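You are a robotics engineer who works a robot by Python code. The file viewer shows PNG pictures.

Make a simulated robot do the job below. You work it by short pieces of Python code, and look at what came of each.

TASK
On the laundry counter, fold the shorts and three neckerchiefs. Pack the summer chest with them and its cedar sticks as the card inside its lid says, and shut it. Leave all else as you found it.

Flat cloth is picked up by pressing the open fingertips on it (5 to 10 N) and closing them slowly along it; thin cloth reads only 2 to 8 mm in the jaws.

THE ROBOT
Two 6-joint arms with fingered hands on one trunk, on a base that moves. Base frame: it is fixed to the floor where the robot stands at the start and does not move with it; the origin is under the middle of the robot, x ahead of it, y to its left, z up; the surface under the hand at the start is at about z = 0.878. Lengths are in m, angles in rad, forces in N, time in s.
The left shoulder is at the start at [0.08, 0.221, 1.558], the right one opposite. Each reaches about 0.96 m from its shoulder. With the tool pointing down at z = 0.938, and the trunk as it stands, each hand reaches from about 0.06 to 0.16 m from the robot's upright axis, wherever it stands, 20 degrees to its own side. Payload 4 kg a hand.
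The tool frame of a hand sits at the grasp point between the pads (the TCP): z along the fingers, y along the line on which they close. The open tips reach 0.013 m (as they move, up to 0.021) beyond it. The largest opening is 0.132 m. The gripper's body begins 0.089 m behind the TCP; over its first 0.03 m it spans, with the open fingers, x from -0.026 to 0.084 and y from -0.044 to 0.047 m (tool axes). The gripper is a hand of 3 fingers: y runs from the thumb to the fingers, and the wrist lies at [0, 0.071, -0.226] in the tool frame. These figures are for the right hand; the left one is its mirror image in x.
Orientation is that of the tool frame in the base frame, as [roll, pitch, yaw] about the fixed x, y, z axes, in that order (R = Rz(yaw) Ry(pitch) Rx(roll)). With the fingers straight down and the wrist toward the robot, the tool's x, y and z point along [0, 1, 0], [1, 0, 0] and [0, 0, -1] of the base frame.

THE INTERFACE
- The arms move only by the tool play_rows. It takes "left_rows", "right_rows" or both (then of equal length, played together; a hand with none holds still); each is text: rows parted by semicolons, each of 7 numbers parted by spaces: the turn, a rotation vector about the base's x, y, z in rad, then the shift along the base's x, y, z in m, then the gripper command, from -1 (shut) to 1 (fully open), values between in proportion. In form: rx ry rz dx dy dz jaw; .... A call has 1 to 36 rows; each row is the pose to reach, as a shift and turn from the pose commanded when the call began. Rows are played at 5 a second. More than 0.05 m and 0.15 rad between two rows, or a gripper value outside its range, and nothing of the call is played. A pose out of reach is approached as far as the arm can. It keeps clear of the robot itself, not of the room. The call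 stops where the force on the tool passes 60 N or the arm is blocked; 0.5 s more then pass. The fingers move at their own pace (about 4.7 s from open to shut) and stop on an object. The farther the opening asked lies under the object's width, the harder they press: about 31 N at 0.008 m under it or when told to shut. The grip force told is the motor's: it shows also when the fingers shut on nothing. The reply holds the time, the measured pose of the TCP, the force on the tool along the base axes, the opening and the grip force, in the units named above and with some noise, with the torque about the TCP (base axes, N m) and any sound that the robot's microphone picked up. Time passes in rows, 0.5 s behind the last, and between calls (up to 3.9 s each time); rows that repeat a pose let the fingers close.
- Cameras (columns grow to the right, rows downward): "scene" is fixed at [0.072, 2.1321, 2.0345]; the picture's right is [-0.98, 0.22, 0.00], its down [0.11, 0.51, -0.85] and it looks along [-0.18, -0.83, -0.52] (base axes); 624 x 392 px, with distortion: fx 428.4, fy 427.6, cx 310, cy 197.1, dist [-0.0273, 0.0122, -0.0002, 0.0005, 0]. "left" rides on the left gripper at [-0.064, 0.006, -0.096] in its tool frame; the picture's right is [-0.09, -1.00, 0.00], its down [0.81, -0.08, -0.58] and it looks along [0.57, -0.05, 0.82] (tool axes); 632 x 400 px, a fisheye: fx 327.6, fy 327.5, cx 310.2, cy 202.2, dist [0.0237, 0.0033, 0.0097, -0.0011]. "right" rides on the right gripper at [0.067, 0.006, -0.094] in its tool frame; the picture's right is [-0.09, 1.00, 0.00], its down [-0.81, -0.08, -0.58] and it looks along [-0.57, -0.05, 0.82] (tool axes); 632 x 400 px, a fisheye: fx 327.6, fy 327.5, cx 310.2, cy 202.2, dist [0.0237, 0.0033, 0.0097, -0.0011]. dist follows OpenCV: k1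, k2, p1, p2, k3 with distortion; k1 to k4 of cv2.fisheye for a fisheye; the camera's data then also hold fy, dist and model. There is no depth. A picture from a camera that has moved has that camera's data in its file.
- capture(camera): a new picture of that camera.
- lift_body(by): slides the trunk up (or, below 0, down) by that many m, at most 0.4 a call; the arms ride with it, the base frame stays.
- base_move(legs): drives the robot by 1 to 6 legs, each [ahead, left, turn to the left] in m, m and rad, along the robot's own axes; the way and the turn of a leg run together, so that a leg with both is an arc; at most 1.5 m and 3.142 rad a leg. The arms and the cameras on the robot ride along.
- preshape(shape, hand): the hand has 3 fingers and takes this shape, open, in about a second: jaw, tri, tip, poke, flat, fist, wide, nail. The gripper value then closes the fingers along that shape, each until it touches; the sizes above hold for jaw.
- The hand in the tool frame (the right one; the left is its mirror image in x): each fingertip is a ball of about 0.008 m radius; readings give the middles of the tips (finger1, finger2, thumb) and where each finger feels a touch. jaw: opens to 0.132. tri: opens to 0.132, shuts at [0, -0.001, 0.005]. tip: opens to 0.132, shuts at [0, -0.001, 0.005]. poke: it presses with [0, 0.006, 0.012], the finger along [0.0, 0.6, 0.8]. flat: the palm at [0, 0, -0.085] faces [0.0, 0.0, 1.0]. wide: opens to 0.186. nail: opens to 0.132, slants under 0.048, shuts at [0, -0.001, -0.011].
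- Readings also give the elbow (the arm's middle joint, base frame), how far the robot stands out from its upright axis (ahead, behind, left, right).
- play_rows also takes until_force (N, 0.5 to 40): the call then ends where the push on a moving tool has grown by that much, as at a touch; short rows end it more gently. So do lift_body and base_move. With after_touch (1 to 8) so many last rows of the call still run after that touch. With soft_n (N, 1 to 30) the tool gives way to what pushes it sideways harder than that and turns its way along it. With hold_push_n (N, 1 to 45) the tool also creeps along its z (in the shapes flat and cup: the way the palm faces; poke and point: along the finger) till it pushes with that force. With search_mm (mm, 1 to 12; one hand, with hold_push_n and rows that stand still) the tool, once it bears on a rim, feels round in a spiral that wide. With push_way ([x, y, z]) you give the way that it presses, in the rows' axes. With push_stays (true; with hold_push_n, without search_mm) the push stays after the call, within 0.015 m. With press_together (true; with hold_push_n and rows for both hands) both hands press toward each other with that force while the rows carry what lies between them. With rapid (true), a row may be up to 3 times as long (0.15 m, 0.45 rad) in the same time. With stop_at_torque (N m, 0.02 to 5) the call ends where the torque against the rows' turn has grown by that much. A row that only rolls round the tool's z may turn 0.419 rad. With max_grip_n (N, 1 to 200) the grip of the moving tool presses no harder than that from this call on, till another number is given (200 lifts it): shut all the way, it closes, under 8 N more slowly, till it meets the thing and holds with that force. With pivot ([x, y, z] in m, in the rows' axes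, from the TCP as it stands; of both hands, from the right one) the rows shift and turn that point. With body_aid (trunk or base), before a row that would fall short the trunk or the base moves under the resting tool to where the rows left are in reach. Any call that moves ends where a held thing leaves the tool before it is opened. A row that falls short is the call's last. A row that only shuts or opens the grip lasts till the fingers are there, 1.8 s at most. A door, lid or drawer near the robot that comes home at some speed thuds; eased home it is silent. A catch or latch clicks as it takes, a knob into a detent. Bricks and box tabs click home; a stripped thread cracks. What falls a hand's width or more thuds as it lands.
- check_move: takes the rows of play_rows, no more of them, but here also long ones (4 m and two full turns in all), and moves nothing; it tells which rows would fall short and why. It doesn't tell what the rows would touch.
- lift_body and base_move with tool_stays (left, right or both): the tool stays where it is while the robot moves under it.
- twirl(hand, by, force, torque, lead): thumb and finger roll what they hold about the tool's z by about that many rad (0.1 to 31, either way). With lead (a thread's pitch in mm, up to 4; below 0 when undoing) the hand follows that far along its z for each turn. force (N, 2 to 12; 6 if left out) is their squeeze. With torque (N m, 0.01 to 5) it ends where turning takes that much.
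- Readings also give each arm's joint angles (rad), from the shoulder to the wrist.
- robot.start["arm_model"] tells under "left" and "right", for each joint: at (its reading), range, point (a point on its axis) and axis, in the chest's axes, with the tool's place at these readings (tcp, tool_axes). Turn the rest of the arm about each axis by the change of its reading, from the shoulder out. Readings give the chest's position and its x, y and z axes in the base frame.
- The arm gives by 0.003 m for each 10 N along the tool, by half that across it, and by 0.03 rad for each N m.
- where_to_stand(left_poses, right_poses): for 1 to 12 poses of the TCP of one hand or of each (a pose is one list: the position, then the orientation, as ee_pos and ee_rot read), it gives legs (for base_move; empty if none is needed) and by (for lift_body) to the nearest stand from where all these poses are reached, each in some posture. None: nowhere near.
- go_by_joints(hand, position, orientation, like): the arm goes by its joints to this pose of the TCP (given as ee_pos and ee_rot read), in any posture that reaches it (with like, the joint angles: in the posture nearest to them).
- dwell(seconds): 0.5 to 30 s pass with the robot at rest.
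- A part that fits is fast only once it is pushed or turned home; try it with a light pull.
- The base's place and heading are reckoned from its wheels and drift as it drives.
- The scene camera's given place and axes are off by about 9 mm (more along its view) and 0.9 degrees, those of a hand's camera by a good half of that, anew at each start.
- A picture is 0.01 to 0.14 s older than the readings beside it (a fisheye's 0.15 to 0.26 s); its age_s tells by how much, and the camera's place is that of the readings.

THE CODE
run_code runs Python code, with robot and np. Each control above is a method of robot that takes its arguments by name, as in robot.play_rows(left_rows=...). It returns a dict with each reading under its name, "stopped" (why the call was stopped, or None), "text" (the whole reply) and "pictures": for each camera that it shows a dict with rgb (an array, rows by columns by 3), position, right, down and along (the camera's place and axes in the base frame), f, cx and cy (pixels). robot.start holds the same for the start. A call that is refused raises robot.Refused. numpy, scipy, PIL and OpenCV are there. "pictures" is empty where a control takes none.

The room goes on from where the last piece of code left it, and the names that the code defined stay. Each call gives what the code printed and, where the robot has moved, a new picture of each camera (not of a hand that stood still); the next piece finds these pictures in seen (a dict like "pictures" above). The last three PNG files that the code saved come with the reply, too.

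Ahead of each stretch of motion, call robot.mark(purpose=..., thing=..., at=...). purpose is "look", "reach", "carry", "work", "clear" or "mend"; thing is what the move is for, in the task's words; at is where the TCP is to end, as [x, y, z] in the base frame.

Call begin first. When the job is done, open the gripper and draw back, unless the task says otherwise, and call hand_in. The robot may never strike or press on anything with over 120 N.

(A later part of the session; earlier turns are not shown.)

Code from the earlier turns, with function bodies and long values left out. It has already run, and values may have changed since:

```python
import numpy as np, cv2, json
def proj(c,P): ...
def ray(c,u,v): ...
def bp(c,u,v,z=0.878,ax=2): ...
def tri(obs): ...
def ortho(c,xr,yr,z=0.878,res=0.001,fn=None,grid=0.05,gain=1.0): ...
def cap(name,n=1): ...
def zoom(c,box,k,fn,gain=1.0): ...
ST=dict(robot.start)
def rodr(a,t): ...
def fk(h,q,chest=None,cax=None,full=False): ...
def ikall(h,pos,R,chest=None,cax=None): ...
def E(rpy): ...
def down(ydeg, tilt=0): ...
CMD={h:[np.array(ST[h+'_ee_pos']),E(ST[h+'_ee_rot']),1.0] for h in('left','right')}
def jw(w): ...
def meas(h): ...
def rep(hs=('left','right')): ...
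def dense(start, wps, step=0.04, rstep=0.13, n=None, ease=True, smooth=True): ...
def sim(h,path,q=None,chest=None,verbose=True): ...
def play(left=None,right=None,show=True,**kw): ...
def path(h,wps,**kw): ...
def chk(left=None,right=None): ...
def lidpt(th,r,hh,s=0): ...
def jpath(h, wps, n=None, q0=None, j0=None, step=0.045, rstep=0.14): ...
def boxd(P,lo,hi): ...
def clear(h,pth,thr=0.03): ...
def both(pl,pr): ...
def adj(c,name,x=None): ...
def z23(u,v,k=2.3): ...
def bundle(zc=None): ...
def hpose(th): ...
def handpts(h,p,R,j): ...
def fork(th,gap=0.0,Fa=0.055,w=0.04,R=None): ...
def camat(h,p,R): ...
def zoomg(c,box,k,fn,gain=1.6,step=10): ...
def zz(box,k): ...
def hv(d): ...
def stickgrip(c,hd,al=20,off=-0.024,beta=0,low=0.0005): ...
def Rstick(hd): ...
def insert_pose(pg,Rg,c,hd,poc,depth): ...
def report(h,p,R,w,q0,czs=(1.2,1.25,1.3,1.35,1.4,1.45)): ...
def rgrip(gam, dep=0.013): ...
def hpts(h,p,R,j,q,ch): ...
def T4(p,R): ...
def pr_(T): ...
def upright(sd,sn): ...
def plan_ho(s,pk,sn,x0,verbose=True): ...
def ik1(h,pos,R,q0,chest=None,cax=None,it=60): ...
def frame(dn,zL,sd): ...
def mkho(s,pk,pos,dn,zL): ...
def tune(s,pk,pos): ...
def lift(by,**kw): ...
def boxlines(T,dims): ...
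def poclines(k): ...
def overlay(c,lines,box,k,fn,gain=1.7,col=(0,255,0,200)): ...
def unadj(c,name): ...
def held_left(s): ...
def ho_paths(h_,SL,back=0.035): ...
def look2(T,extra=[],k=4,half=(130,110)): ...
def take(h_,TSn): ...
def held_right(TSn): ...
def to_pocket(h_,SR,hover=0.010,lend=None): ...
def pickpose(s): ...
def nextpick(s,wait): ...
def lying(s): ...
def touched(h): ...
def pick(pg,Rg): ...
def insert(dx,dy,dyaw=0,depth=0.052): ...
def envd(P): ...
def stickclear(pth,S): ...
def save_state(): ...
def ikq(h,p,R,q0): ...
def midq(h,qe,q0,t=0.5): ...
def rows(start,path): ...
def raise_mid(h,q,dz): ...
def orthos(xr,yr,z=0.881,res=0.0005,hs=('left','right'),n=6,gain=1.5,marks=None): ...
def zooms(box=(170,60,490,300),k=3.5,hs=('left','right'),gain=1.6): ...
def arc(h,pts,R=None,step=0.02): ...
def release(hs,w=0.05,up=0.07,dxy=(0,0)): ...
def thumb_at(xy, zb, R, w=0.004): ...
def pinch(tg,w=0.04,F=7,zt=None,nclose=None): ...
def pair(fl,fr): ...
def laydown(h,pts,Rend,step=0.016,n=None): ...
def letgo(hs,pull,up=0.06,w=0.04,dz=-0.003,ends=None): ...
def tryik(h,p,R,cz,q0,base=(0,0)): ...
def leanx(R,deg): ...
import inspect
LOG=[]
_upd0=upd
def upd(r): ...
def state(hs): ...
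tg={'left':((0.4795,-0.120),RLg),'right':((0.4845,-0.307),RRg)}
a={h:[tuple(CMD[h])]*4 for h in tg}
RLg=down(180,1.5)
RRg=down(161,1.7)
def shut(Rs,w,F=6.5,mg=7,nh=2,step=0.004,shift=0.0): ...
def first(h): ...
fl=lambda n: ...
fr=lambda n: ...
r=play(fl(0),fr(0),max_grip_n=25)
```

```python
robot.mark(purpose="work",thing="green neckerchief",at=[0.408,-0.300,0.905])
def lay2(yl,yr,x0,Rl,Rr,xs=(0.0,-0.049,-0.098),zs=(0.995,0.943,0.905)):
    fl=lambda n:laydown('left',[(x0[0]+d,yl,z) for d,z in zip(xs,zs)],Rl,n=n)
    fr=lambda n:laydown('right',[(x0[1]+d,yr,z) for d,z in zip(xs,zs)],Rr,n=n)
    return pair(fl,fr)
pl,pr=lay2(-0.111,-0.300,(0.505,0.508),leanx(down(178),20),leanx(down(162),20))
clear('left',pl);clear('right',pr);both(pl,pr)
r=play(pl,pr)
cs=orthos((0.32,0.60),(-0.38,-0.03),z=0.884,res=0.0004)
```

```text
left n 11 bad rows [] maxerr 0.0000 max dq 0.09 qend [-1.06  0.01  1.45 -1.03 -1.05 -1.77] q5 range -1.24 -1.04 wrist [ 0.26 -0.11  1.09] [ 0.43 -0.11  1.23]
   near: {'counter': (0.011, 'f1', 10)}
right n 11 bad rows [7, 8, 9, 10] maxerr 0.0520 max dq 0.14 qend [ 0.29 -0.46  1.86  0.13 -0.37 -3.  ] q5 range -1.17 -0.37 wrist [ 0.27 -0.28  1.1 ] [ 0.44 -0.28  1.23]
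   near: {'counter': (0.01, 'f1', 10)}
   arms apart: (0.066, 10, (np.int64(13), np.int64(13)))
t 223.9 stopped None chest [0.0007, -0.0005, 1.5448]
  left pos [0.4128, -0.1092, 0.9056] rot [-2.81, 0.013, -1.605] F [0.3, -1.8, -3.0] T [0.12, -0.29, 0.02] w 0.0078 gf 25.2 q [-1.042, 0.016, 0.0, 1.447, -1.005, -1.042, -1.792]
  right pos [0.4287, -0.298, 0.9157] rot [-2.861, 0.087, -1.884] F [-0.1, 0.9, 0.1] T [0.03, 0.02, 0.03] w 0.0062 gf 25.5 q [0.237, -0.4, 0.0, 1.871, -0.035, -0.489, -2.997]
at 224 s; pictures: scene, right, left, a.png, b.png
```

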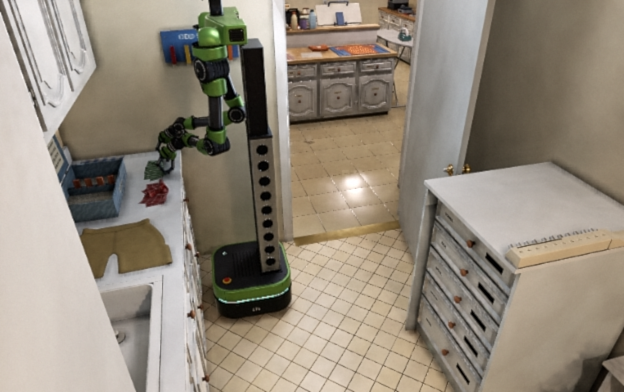

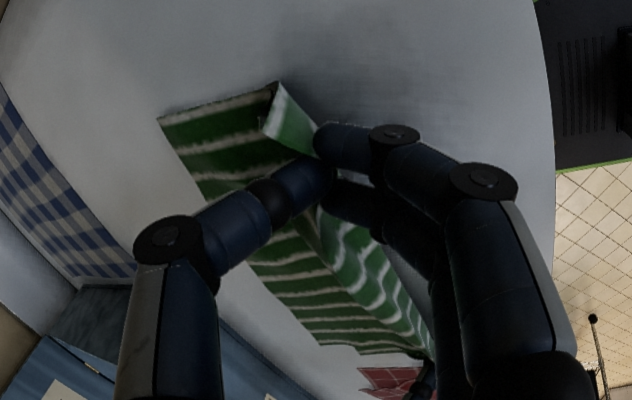

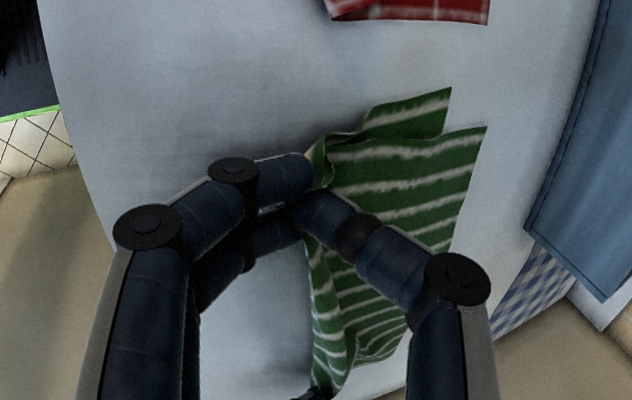

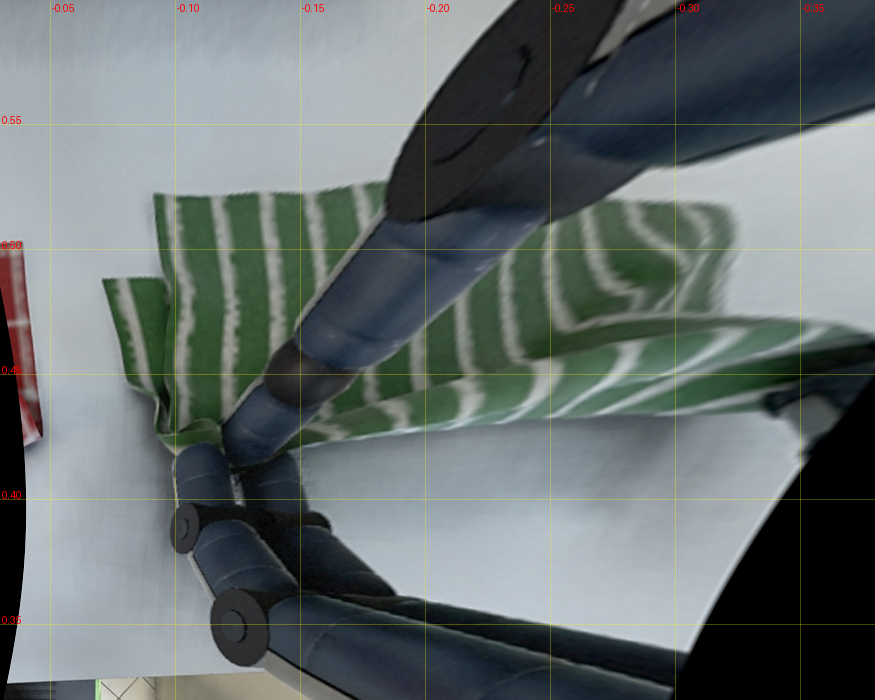

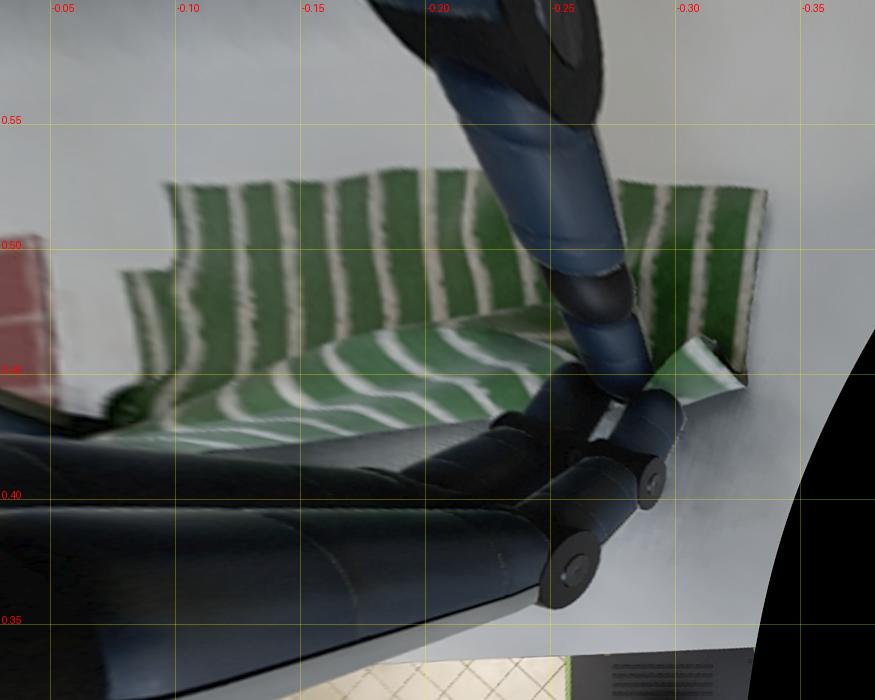

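```python
def ok(h,p):
    Q,es=sim(h,p,verbose=False);return es.max()<2e-3
def go(left=None,right=None,**kw):
    for h,p in(('left',left),('right',right)):
        if p and not ok(h,p): sim(h,p);raise RuntimeError('unreachable '+h)
    r=play(left,right,**kw)
    if r['stopped'] and 'until_force' not in kw: raise RuntimeError(r['stopped'])
    return r
fl=lambda n:path('left',[([0.400,-0.110,0.903],leanx(down(178),22),-1),([0.383,-0.110,0.901],leanx(down(178),24),-1)],step=0.012,n=n)
fr=lambda n:path('right',[([0.408,-0.299,0.906],down(160,-19),-1),([0.386,-0.300,0.902],down(159,-22),-1)],step=0.012,n=n)
pl,pr=pair(fl,fr);clear('left',pl);clear('right',pr);both(pl,pr)
r=go(pl,pr)
cs=orthos((0.32,0.60),(-0.38,-0.03),z=0.884,res=0.0004)
```

```text
left n 5 bad rows [] maxerr 0.0002 max dq 0.05 qend [-1.15 -0.03  1.44 -1.14 -1.1  -1.64] q5 range -1.1 -1.05 wrist [ 0.23 -0.11  1.08] [ 0.26 -0.11  1.09]
   near: {'counter': (0.007, 'f1', 3)}
right n 5 bad rows [] maxerr 0.0001 max dq 0.20 qend [ 0.15 -0.52  1.86 -0.64 -0.33 -2.43] q5 range -0.47 -0.33 wrist [ 0.25 -0.27  1.08] [ 0.29 -0.25  1.11]
   near: {'counter': (0.008, 'f1', 4)}
   arms apart: (0.036, 4, (np.int64(13), np.int64(13)))
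t 229.0 stopped None chest [0.0006, -0.0005, 1.5448]
  left pos [0.3885, -0.1085, 0.901] rot [-2.744, 0.016, -1.602] F [1.0, -1.5, -2.6] T [0.02, -0.19, -0.07] w 0.0078 gf 25.0 q [-1.127, -0.023, 0.0, 1.447, -1.112, -1.089, -1.672]
  right pos [0.3861, -0.2995, 0.9022] rot [-2.759, 0.003, -1.929] F [0.8, 1.6, 0.2] T [0.03, 0.14, 0.0] w 0.0062 gf 24.6 q [0.157, -0.529, 0.0, 1.866, -0.599, -0.318, -2.468]
at 229 s; pictures: scene, right, left, a.png, b.png
```

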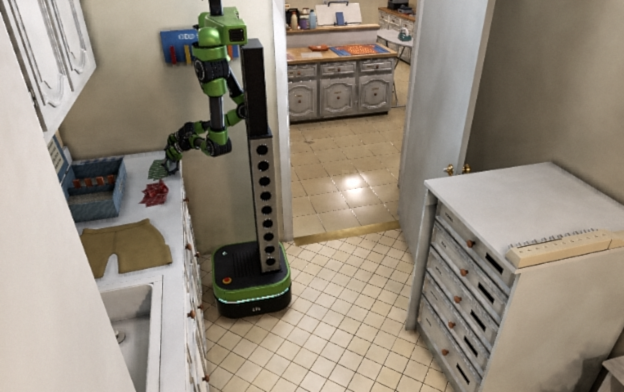

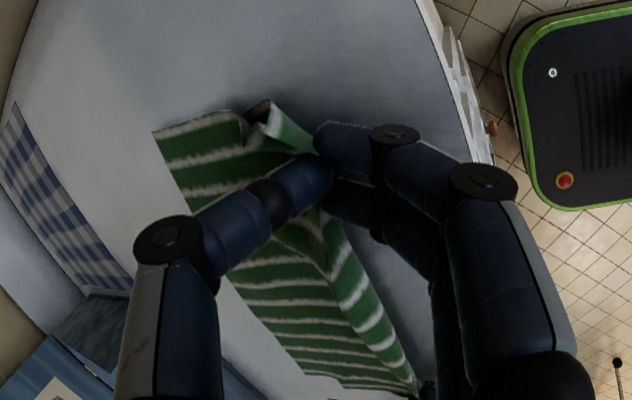

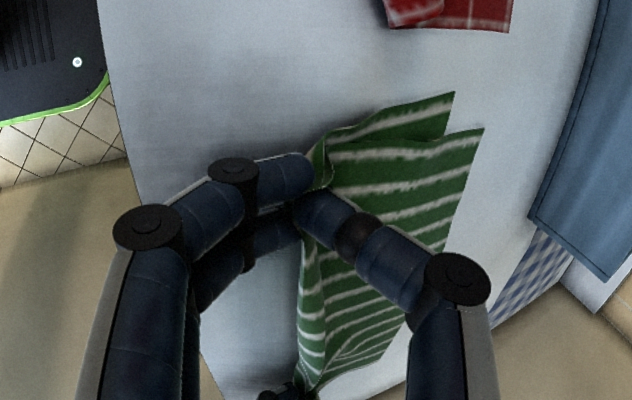

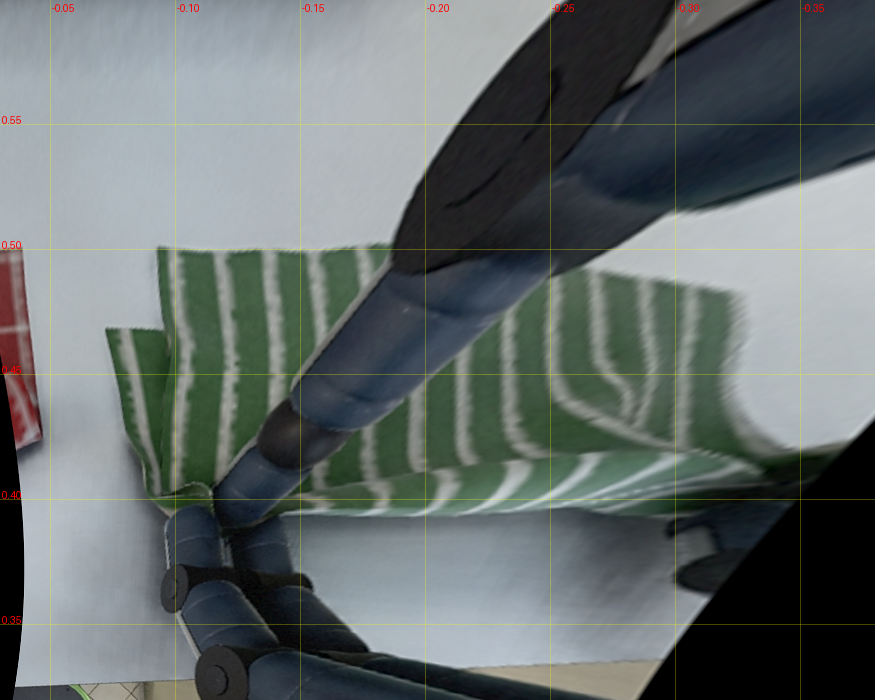

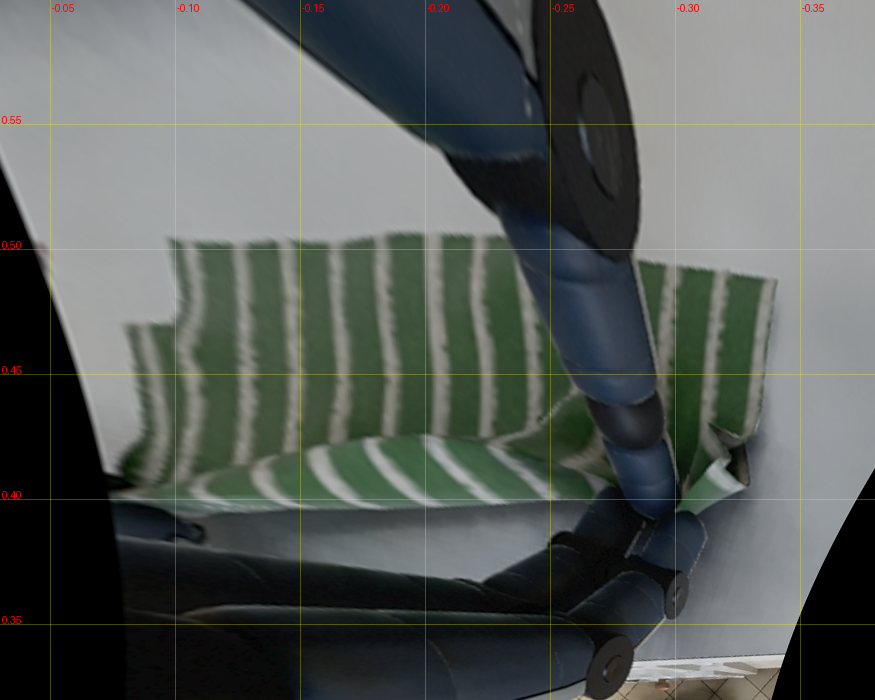

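```python
robot.mark(purpose="clear",thing="green neckerchief",at=[0.40,-0.29,0.96])
a=letgo(('left','right'),[-0.006,0,0],dz=-0.001,ends={'left':[([0.395,-0.112,0.955],down(180,-6),jw(0.034))],'right':[([0.40,-0.295,0.965],down(150,-6),jw(0.034))]})
for h in a: clear(h,a[h])
both(a['left'],a['right'])
r=go(**a)
cs=orthos((0.32,0.56),(-0.38,-0.03),z=0.884,res=0.00035)
```

```text
left n 11 bad rows [] maxerr 0.0001 max dq 0.15 qend [-0.98  0.05  1.63 -0.68 -1.25 -2.08] q5 range -1.25 -1.11 wrist [ 0.2  -0.11  1.08] [ 0.3  -0.11  1.17]
   near: {'counter': (0.002, 'f1', 3)}
right n 11 bad rows [] maxerr 0.0001 max dq 0.22 qend [ 0.11 -0.38  2.06 -0.36 -0.96 -2.63] q5 range -0.96 -0.31 wrist [ 0.22 -0.25  1.08] [ 0.32 -0.25  1.18]
   near: {'counter': (0.004, 'f1', 3)}
   arms apart: (0.033, 10, (np.int64(13), np.int64(13)))
t 231.8 stopped None chest [0.0006, -0.0004, 1.5448]
  left pos [0.4003, -0.1102, 0.9554] rot [-3.056, 0.007, -1.572] F [-0.7, 0.3, -1.9] T [-0.02, -0.24, -0.05] w 0.0338 gf 0.1 q [-0.965, 0.058, 0.0, 1.628, -0.661, -1.25, -2.108]
  right pos [0.4002, -0.2952, 0.9657] rot [-3.033, -0.002, -2.093] F [-0.3, 0.3, 0.4] T [-0.06, -0.04, 0.01] w 0.0352 gf 0.0 q [0.11, -0.382, 0.0, 2.063, -0.365, -0.949, -2.63]
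at 232 s; pictures: scene, right, left, a.png, b.png
```

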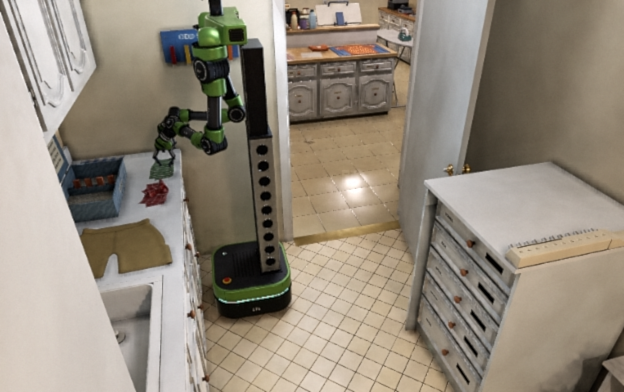

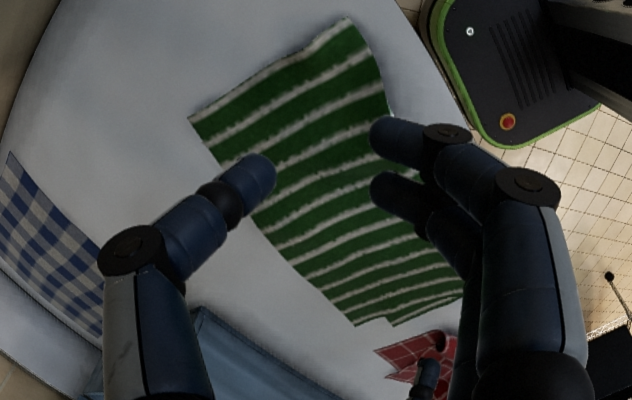

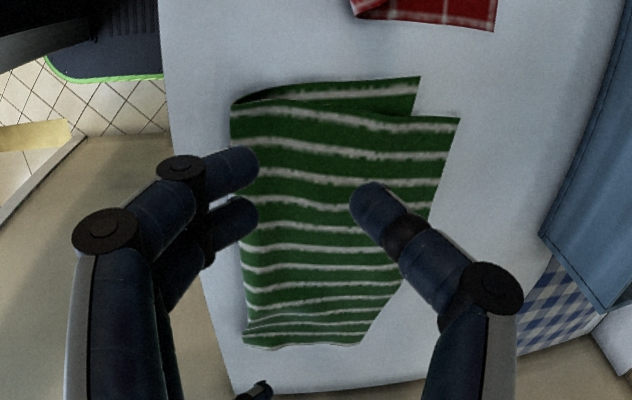

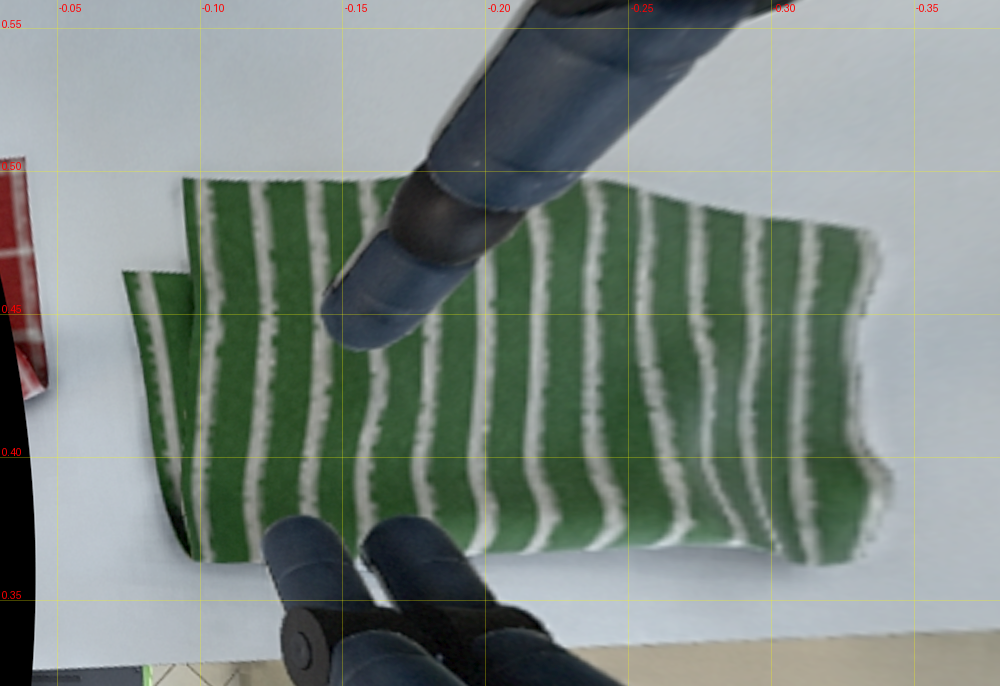

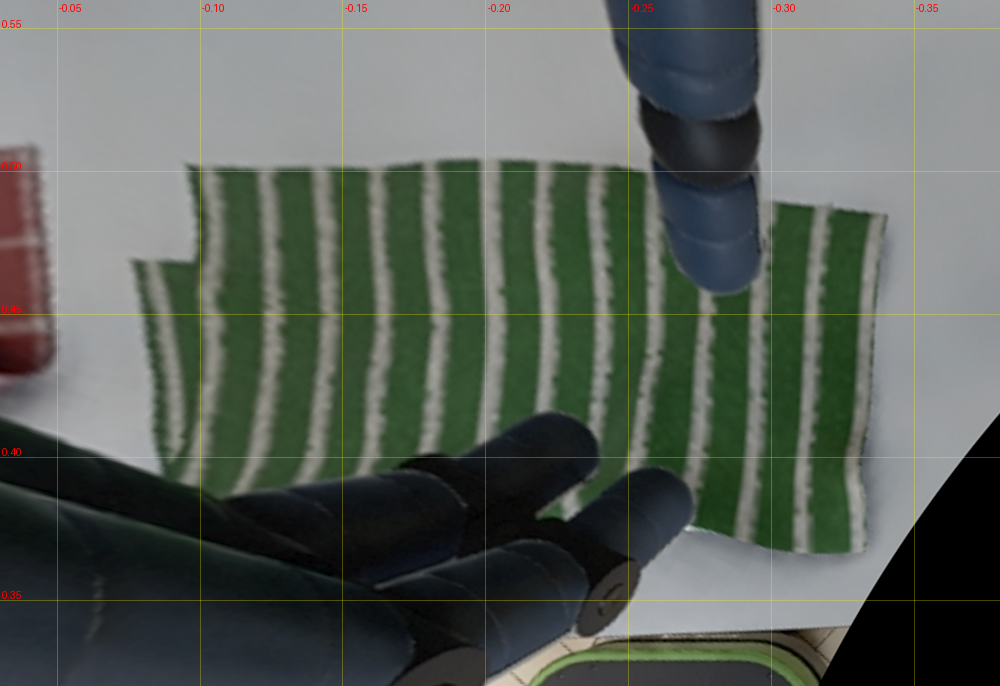

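```python
robot.mark(purpose="mend",thing="green neckerchief",at=[0.402,-0.114,0.895])
R=down(180,1.5)
go(path('left',[([0.426,-0.120,0.915],R,None),([0.429,-0.120,0.8955],R,None)],step=0.02),show=False);state(['left'])
p=CMD['left'][0].copy();j=CMD['left'][2]
pl=[(p,R,j)]*2+[(p+np.array([-0.027,0.007,0])*t,R,j) for t in (0.12,0.35,0.62,0.87,1)]
go(pl,hold_push_n=2.5,show=False);state(['left'])
cs=orthos((0.32,0.56),(-0.38,-0.03),z=0.884,res=0.00035)
```

```text
left z [0.4347, -0.1182, 0.8956] F [0.4, 0.0, -0.9] w 0.0338 gf 0.1 [[-0.0122, 0.0251, 0.0055], [0.0121, 0.025, 0.0056], [-0.0008, -0.0265, 0.0039]] {}
  left z [0.4089, -0.1117, 0.8944] F [1.1, -0.1, 3.4] w 0.0343 gf 0.1 [[-0.0122, 0.0251, 0.0055], [0.0121, 0.025, 0.0056], [-0.0003, -0.0278, 0.0042]] {}
at 235 s; pictures: scene, left, a.png, b.png
```

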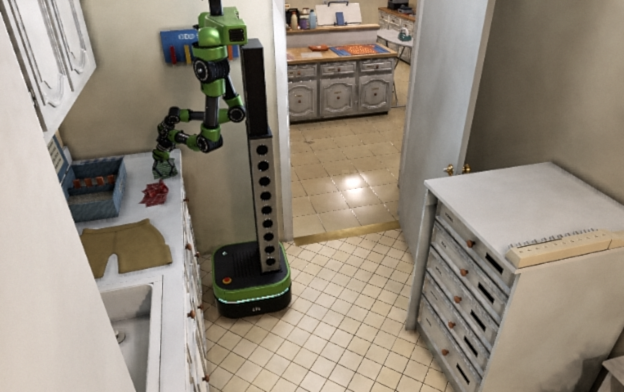

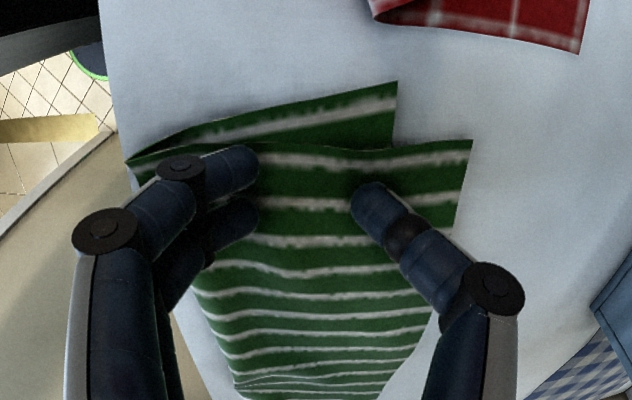

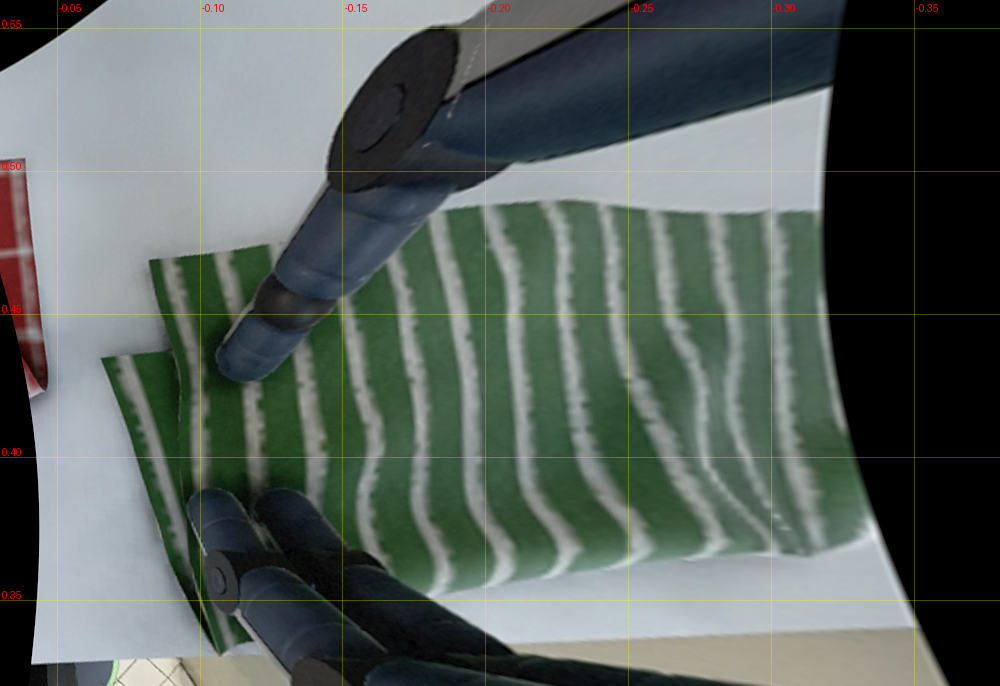

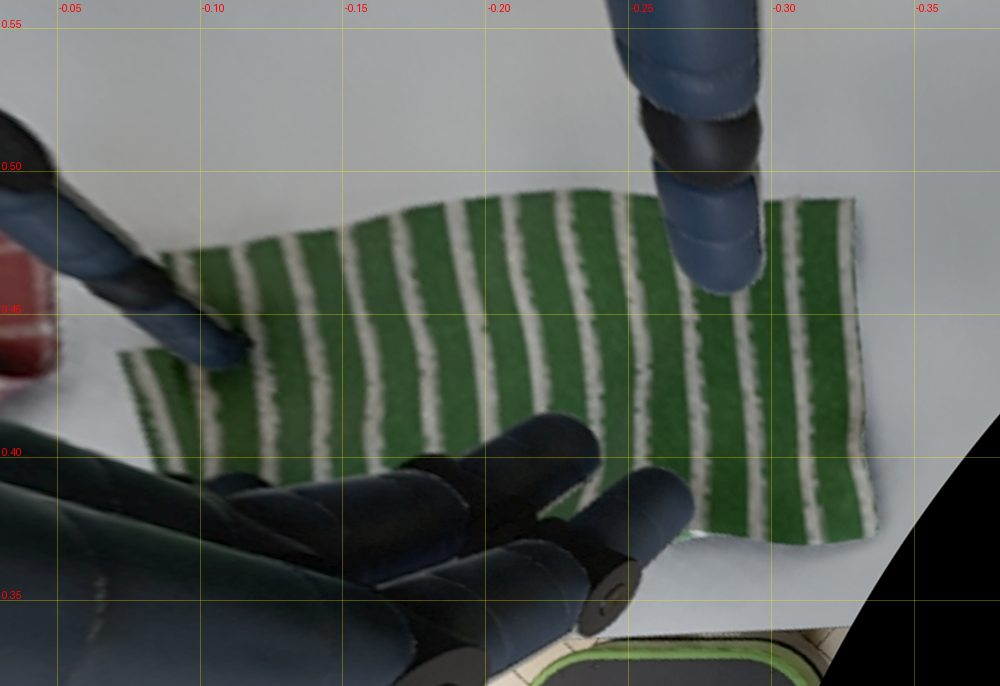

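```python
robot.mark(purpose="mend",thing="green neckerchief",at=[0.447,-0.118,0.895])
p=CMD['left'][0].copy();j=CMD['left'][2];R=down(180,1.5)
pl=[(p+np.array([0.040,-0.007,0])*t,R,j) for t in (0.1,0.3,0.55,0.8,0.95,1)]
go(pl,hold_push_n=2.5,show=False);state(['left'])
p=CMD['left'][0].copy()
go(path('left',[(p+[0,0.002,0.014],None,None),([0.432,-0.095,0.917],down(-170,1.5),None)],step=0.02),show=False);state(['left'])
cs=orthos((0.34,0.54),(-0.24,-0.03),z=0.883,res=0.00025,hs=('left',))
```

```text
left z [0.4467, -0.1182, 0.8942] F [-0.8, 0.1, 3.6] w 0.0334 gf 0.1 [[-0.0122, 0.0251, 0.0055], [0.0121, 0.025, 0.0056], [0.0, -0.0258, 0.0041]] {}
  left z [0.4325, -0.095, 0.9151] F [1.2, 0.6, -1.4] w 0.0345 gf 0.0 [[-0.0122, 0.0251, 0.0055], [0.0121, 0.025, 0.0056], [-0.0006, -0.0278, 0.0045]] {}
at 238 s; pictures: scene, left, a.png
```

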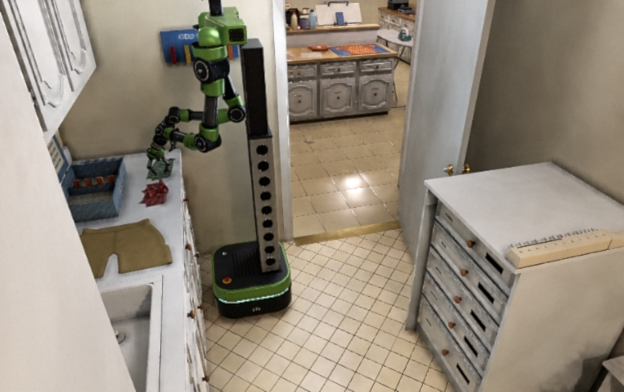

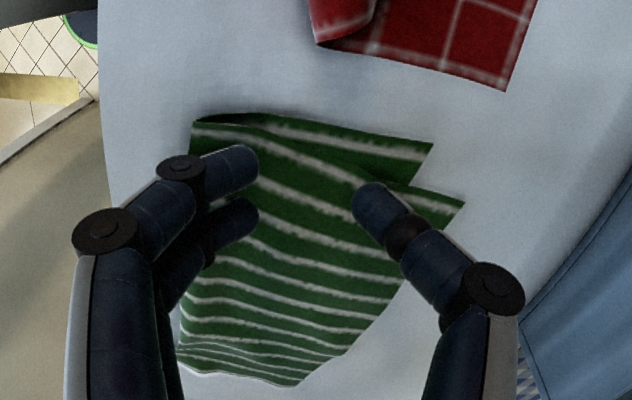

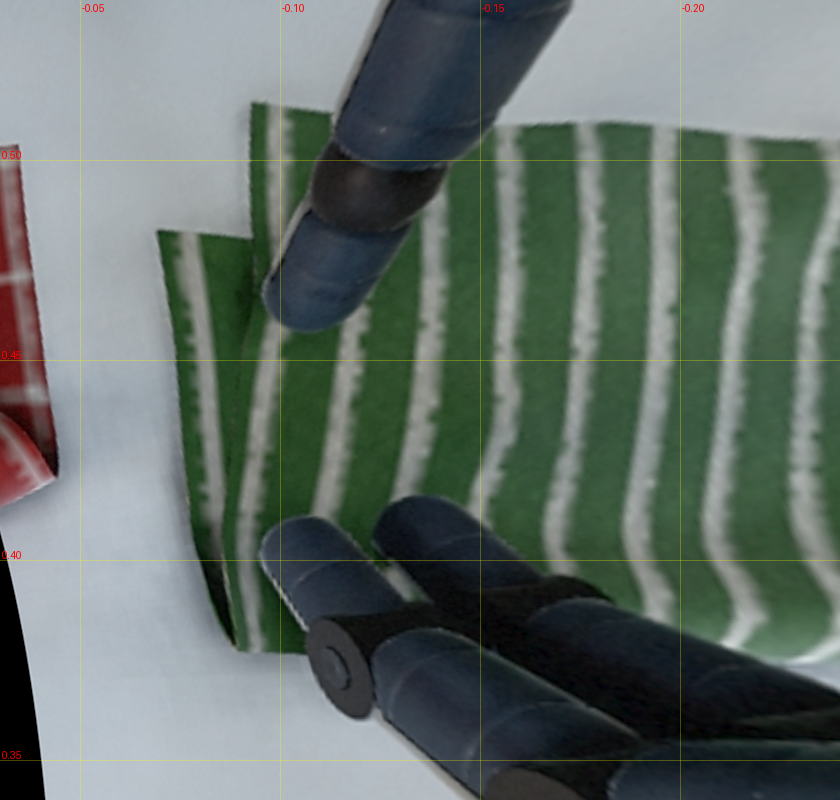

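```python
def Rroll(yaw,tilt,roll):
    R=down(yaw,tilt);return rodr(R[:,1],np.radians(roll))@R
for rl in (4,-4):
    R=Rroll(-168,4.3,rl);print(rl,[np.round(R@np.array(t),4) for t in ([-0.0122,0.0251,0.0055],[0.0121,0.025,0.0056],[0,-0.027,0.0042])])
```

```text
4 [array([-0.0274,  0.0062, -0.0044]), array([-0.0221, -0.0174, -0.0029]), array([ 0.0261,  0.0052, -0.0062])]
-4 [array([-0.0274,  0.007 , -0.0027]), array([-0.0224, -0.0167, -0.0045]), array([ 0.026 ,  0.0058, -0.0062])]
at 238 s; pictures: none, as the robot has not moved
```

```python
robot.mark(purpose="mend",thing="green neckerchief",at=[0.428,-0.085,0.893])
T0=np.array([0.470,-0.081,0.0])
def at_thumb(T,R,w,z):
    v=R@np.array([0,-(w/2+0.0095),0.0042]);return np.array([T[0]-v[0],T[1]-v[1],z])
R=Rroll(-168,4.3,-4)
go(path('left',[(at_thumb(T0,R,0.034,0.906),R,None),(at_thumb(T0,R,0.034,0.8955),R,None)],step=0.015),show=False);state(['left'])
z=CMD['left'][0][2]
pl=[(at_thumb(T0,R,0.034,z),R,jw(0.034))]*3
for t in np.linspace(0,1,9)[1:]:
    Rt=Rroll(-168-8*t,4.3-1.7*t,-4);w=0.034+0.033*t;pl.append((at_thumb(T0,Rt,w,z+0.0012*t),Rt,jw(w)))
go(pl,hold_push_n=3.5,show=False);state(['left'])
cs=orthos((0.32,0.56),(-0.38,-0.03),z=0.884,res=0.00035)
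```

```text
left z [0.4458, -0.0868, 0.8949] F [0.7, 0.5, 2.3] w 0.0345 gf 0.0 [[-0.0122, 0.0251, 0.0055], [0.0121, 0.025, 0.0056], [-0.0003, -0.026, 0.0046]] {'left_touch': [None, None, [0.0054, -0.0281, 0.0144]]}
  left z [0.4285, -0.0843, 0.8941] F [2.3, 0.2, 1.3] w 0.0587 gf 10.7 [[-0.0121, 0.0346, 0.0046], [0.0121, 0.0351, 0.0048], [0.0001, -0.0403, 0.0049]] {'left_touch': [None, None, [0.0051, -0.0433, 0.0142]]}
at 242 s; pictures: scene, left, a.png, b.png
```

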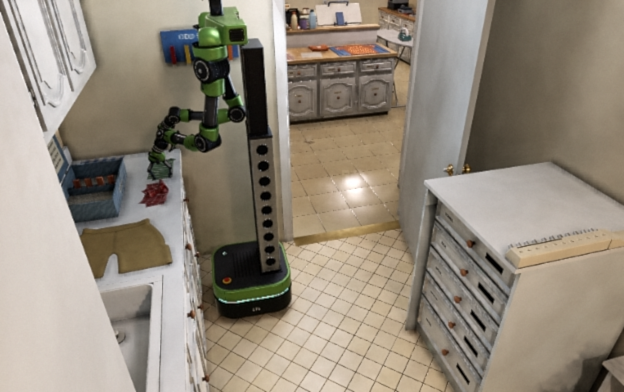

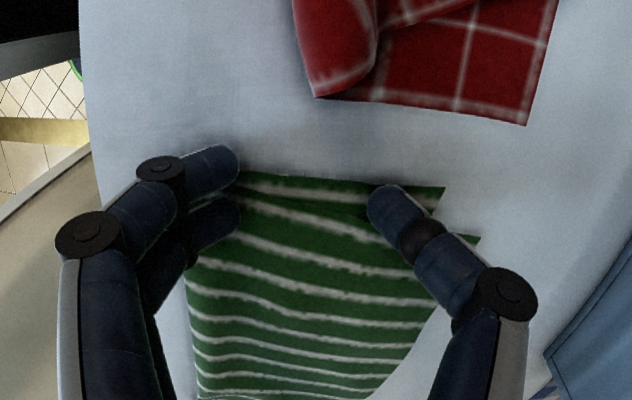

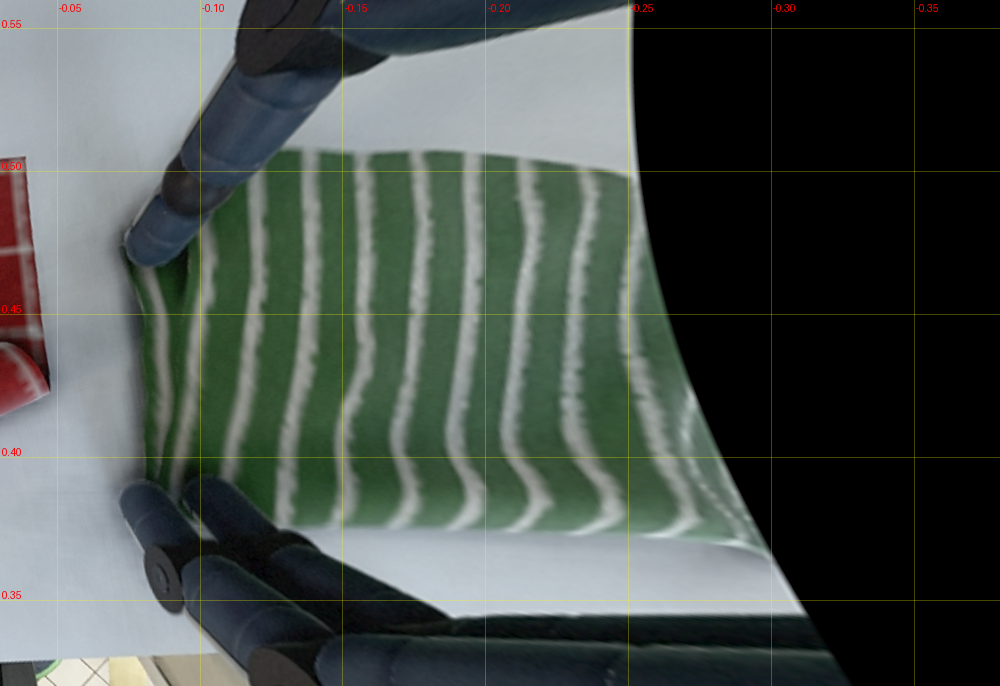

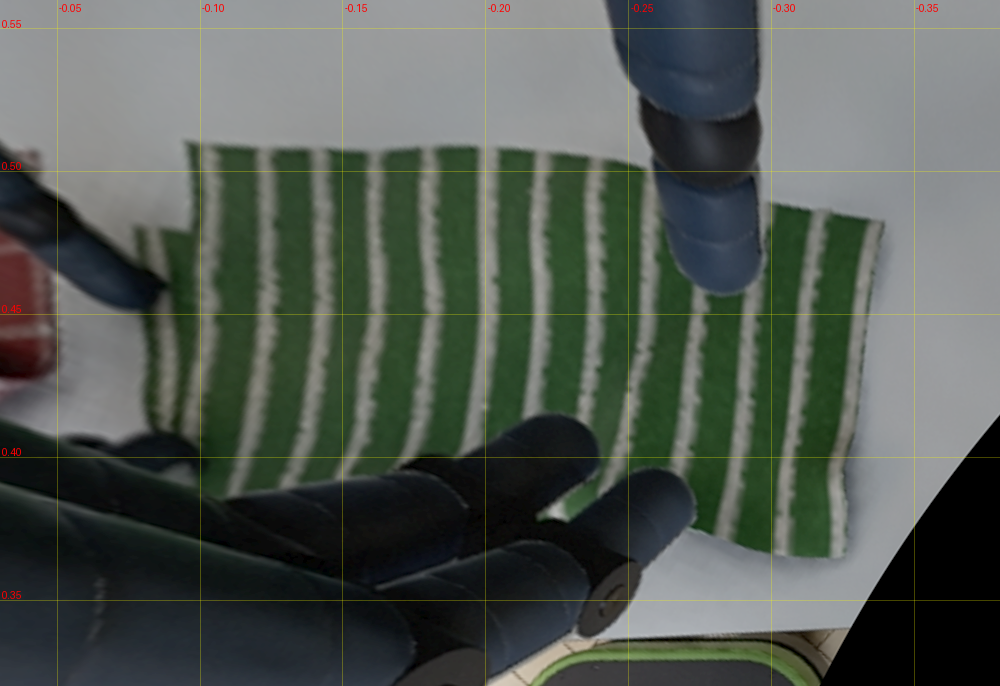

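```python
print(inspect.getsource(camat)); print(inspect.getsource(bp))
for p,R,px in (([0.478,-0.1189,0.8926],down(180),[(40,109),(587,163)]),([0.4787,-0.1205,0.8907],down(180,1.5),[(79,101),(571,160)]),([0.4785,-0.1164,0.9653],down(180),[(106,71),(510,103)]),([0.5091,-0.1087,1.0148],down(176),[(118,78),(443,83)])):
    c=camat('left',np.array(p),R)
    print([np.round(bp(c,u,0.882),4) for u in px])
```

```text
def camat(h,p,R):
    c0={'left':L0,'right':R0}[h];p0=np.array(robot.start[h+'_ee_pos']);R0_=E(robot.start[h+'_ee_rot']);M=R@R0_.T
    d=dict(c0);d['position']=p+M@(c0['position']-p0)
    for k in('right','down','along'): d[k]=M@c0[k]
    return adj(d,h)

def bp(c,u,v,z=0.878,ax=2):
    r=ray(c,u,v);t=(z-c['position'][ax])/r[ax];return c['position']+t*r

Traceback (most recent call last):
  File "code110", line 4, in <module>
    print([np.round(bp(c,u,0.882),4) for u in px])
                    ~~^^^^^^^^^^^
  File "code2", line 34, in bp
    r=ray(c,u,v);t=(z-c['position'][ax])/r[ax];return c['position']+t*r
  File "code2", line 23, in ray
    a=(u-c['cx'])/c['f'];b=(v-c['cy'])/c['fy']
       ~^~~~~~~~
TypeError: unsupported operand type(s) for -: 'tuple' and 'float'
at 242 s; pictures: none, as the robot has not moved
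```

```python
for p,R,px in (([0.4785,-0.1164,0.9653],down(180),[(106,71),(510,103)]),([0.5091,-0.1087,1.0148],down(176),[(118,78),(443,83)]),([0.478,-0.1189,0.8926],down(180),[(40,109),(587,163)]),([0.4787,-0.1205,0.8907],down(180,1.5),[(79,101),(571,160)])):
    c=camat('left',np.array(p),R)
    print([np.round(bp(c,*u,0.882),4) for u in px])
for p,R,px in (([0.4838,-0.3061,0.8928],down(161),[(575,0),(70,200)]),([0.4848,-0.3061,0.8905],down(161,1.7),[(549,5),(88,192)])):
    c=camat('right',np.array(p),R)
    print([np.round(bp(c,*u,0.882),4) for u in px])
```

```text
[array([ 0.3528, -0.0886,  0.882 ]), array([ 0.6057, -0.0853,  0.882 ])]
[array([ 0.3623, -0.088 ,  0.882 ]), array([ 0.6098, -0.091 ,  0.882 ])]
[array([ 0.3624, -0.0889,  0.882 ]), array([ 0.6102, -0.0906,  0.882 ])]
[array([ 0.3852, -0.0878,  0.882 ]), array([ 0.5931, -0.0906,  0.882 ])]
[array([ 0.3637, -0.3345,  0.882 ]), array([ 0.607 , -0.3397,  0.882 ])]
[array([ 0.3774, -0.3348,  0.882 ]), array([ 0.5861, -0.3392,  0.882 ])]
at 242 s; pictures: none, as the robot has not moved
```

```python
robot.mark(purpose="reach",thing="green neckerchief",at=[0.433,-0.204,0.896])
p=CMD['left'][0].copy();j=CMD['left'][2]
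l0=[(p+[0,0,0.004],CMD['left'][1],j),(p+[0,0.001,0.016],CMD['left'][1],j)]
fl=lambda n:l0+dense(l0[-1],[(p+[0,0.03,0.055],None,jw(0.055)),([0.415,0.10,0.975],None,jw(0.04)),([0.410,0.16,0.975],down(180,1.5),jw(0.034))],n=n)
fr=lambda n:[tuple(CMD['right'])]*2+jpath('right',[([0.42,-0.27,0.965],down(120,0),jw(0.05)),([0.433,-0.204,0.945],down(90,1.5),jw(0.06))],n=n)
pl,pr=fl(10),fr(10);clear('left',pl);clear('right',pr);both(pl,pr)
go(pl,pr)
cs=orthos((0.32,0.56),(-0.38,-0.03),z=0.885,res=0.00035,hs=('right',))
```

```text
left n 12 bad rows [] maxerr 0.0000 max dq 0.14 qend [-0.22 -0.29  2.05 -0.15 -1.11 -2.9 ] q5 range -1.32 -1.11 wrist [ 0.35 -0.1   1.13] [0.37 0.16 1.2 ]
   near: {'counter': (0.006, 'th', 0)}
right n 12 bad rows [] maxerr 0.0000 max dq 0.14 qend [-0.23 -0.05  1.74 -0.67 -1.81 -1.47] q5 range -1.81 -0.96 wrist [ 0.32 -0.25  1.17] [ 0.43 -0.14  1.19]
   near: {}
   arms apart: (0.055, 2, (np.int64(13), np.int64(13)))
t 245.4 stopped None chest [0.0009, -0.0001, 1.5448]
  left pos [0.4086, 0.1605, 0.9737] rot [3.108, 0.004, -1.569] F [0.7, -0.1, -1.8] T [0.04, 0.0, -0.04] w 0.0324 gf 0.0 q [-0.227, -0.291, 0.0, 2.051, -0.159, -1.112, -2.892]
  right pos [0.433, -0.2042, 0.9452] rot [3.124, -0.002, -3.138] F [0.3, -0.3, 0.3] T [0.04, 0.04, 0.01] w 0.0598 gf 0.1 q [-0.232, -0.052, 0.0, 1.745, -0.682, -1.81, -1.47]
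at 245 s; pictures: scene, right, left, a.png
```

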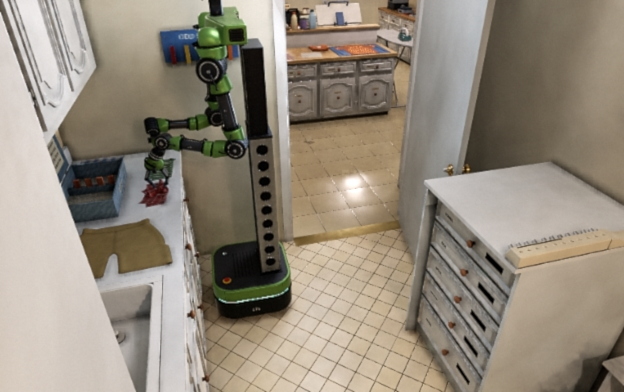

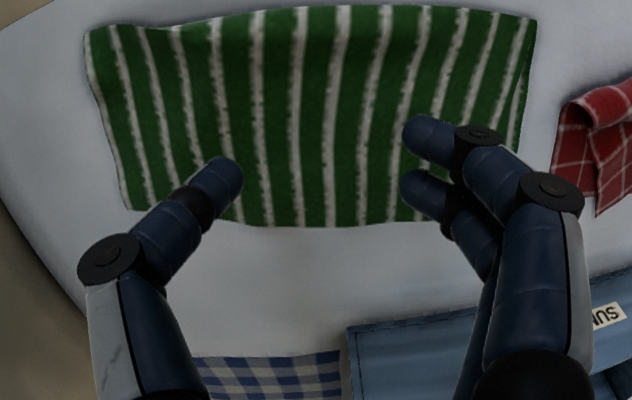

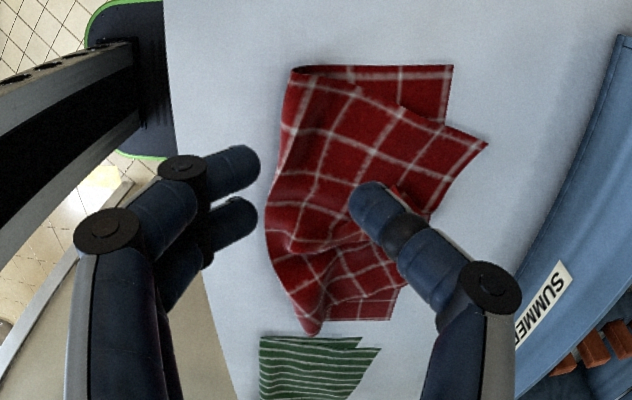

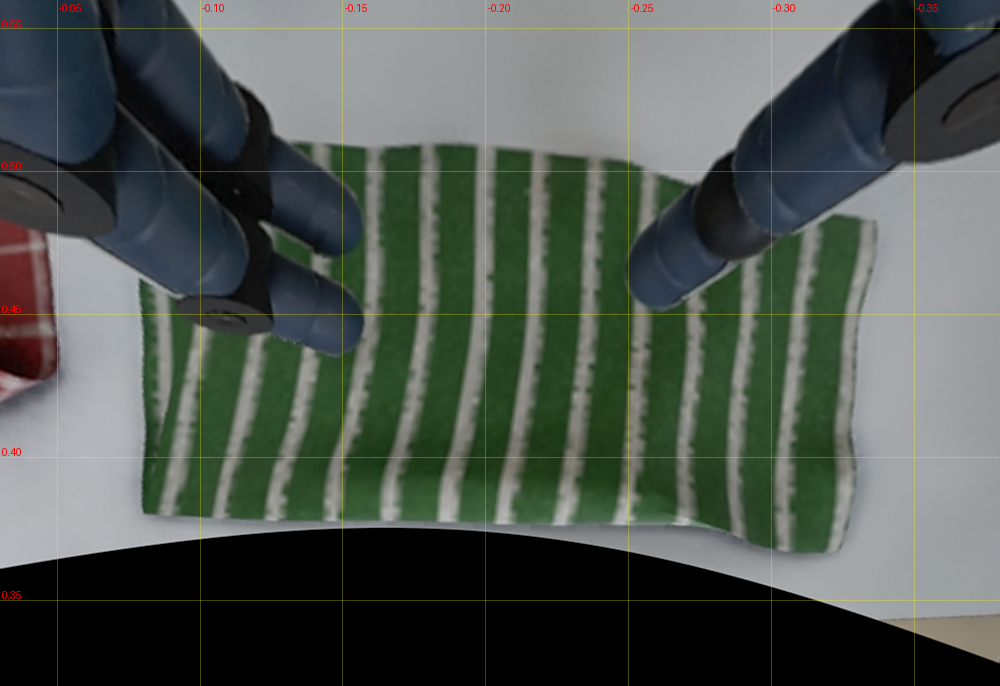

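```python
R=down(88,1.3)
go(right=path('right',[([0.435,-0.207,0.915],R,None),([0.435,-0.207,0.8955],R,None)],step=0.02),show=False);state(['right'])
r=shut({'right':R},0.06,nh=3)
cs=zooms(box=(40,0,600,330),k=2,hs=('right',))
c=adj(cap('left',6),'left');zoom(c,(200,280,440,400),5,'b.png',1.4)
```

```text
right z [0.4355, -0.2066, 0.8961] F [0.1, 0.1, 0.5] w 0.0598 gf 0.0 [[0.0115, 0.0377, 0.0057], [-0.012, 0.038, 0.0047], [-0.0001, -0.0383, 0.0043]] {}
stopped: None
  right z [0.4358, -0.2056, 0.8911] F [-0.4, 1.9, 8.8] w 0.0133 gf 6.9 [[0.0121, 0.0115, 0.0046], [-0.0128, 0.0113, 0.0039], [-0.0002, -0.0101, 0.0012]] {'right_mean force': [-0.15, 0.46, 5.62]}
at 252 s; pictures: scene, right, a.png, b.png
```

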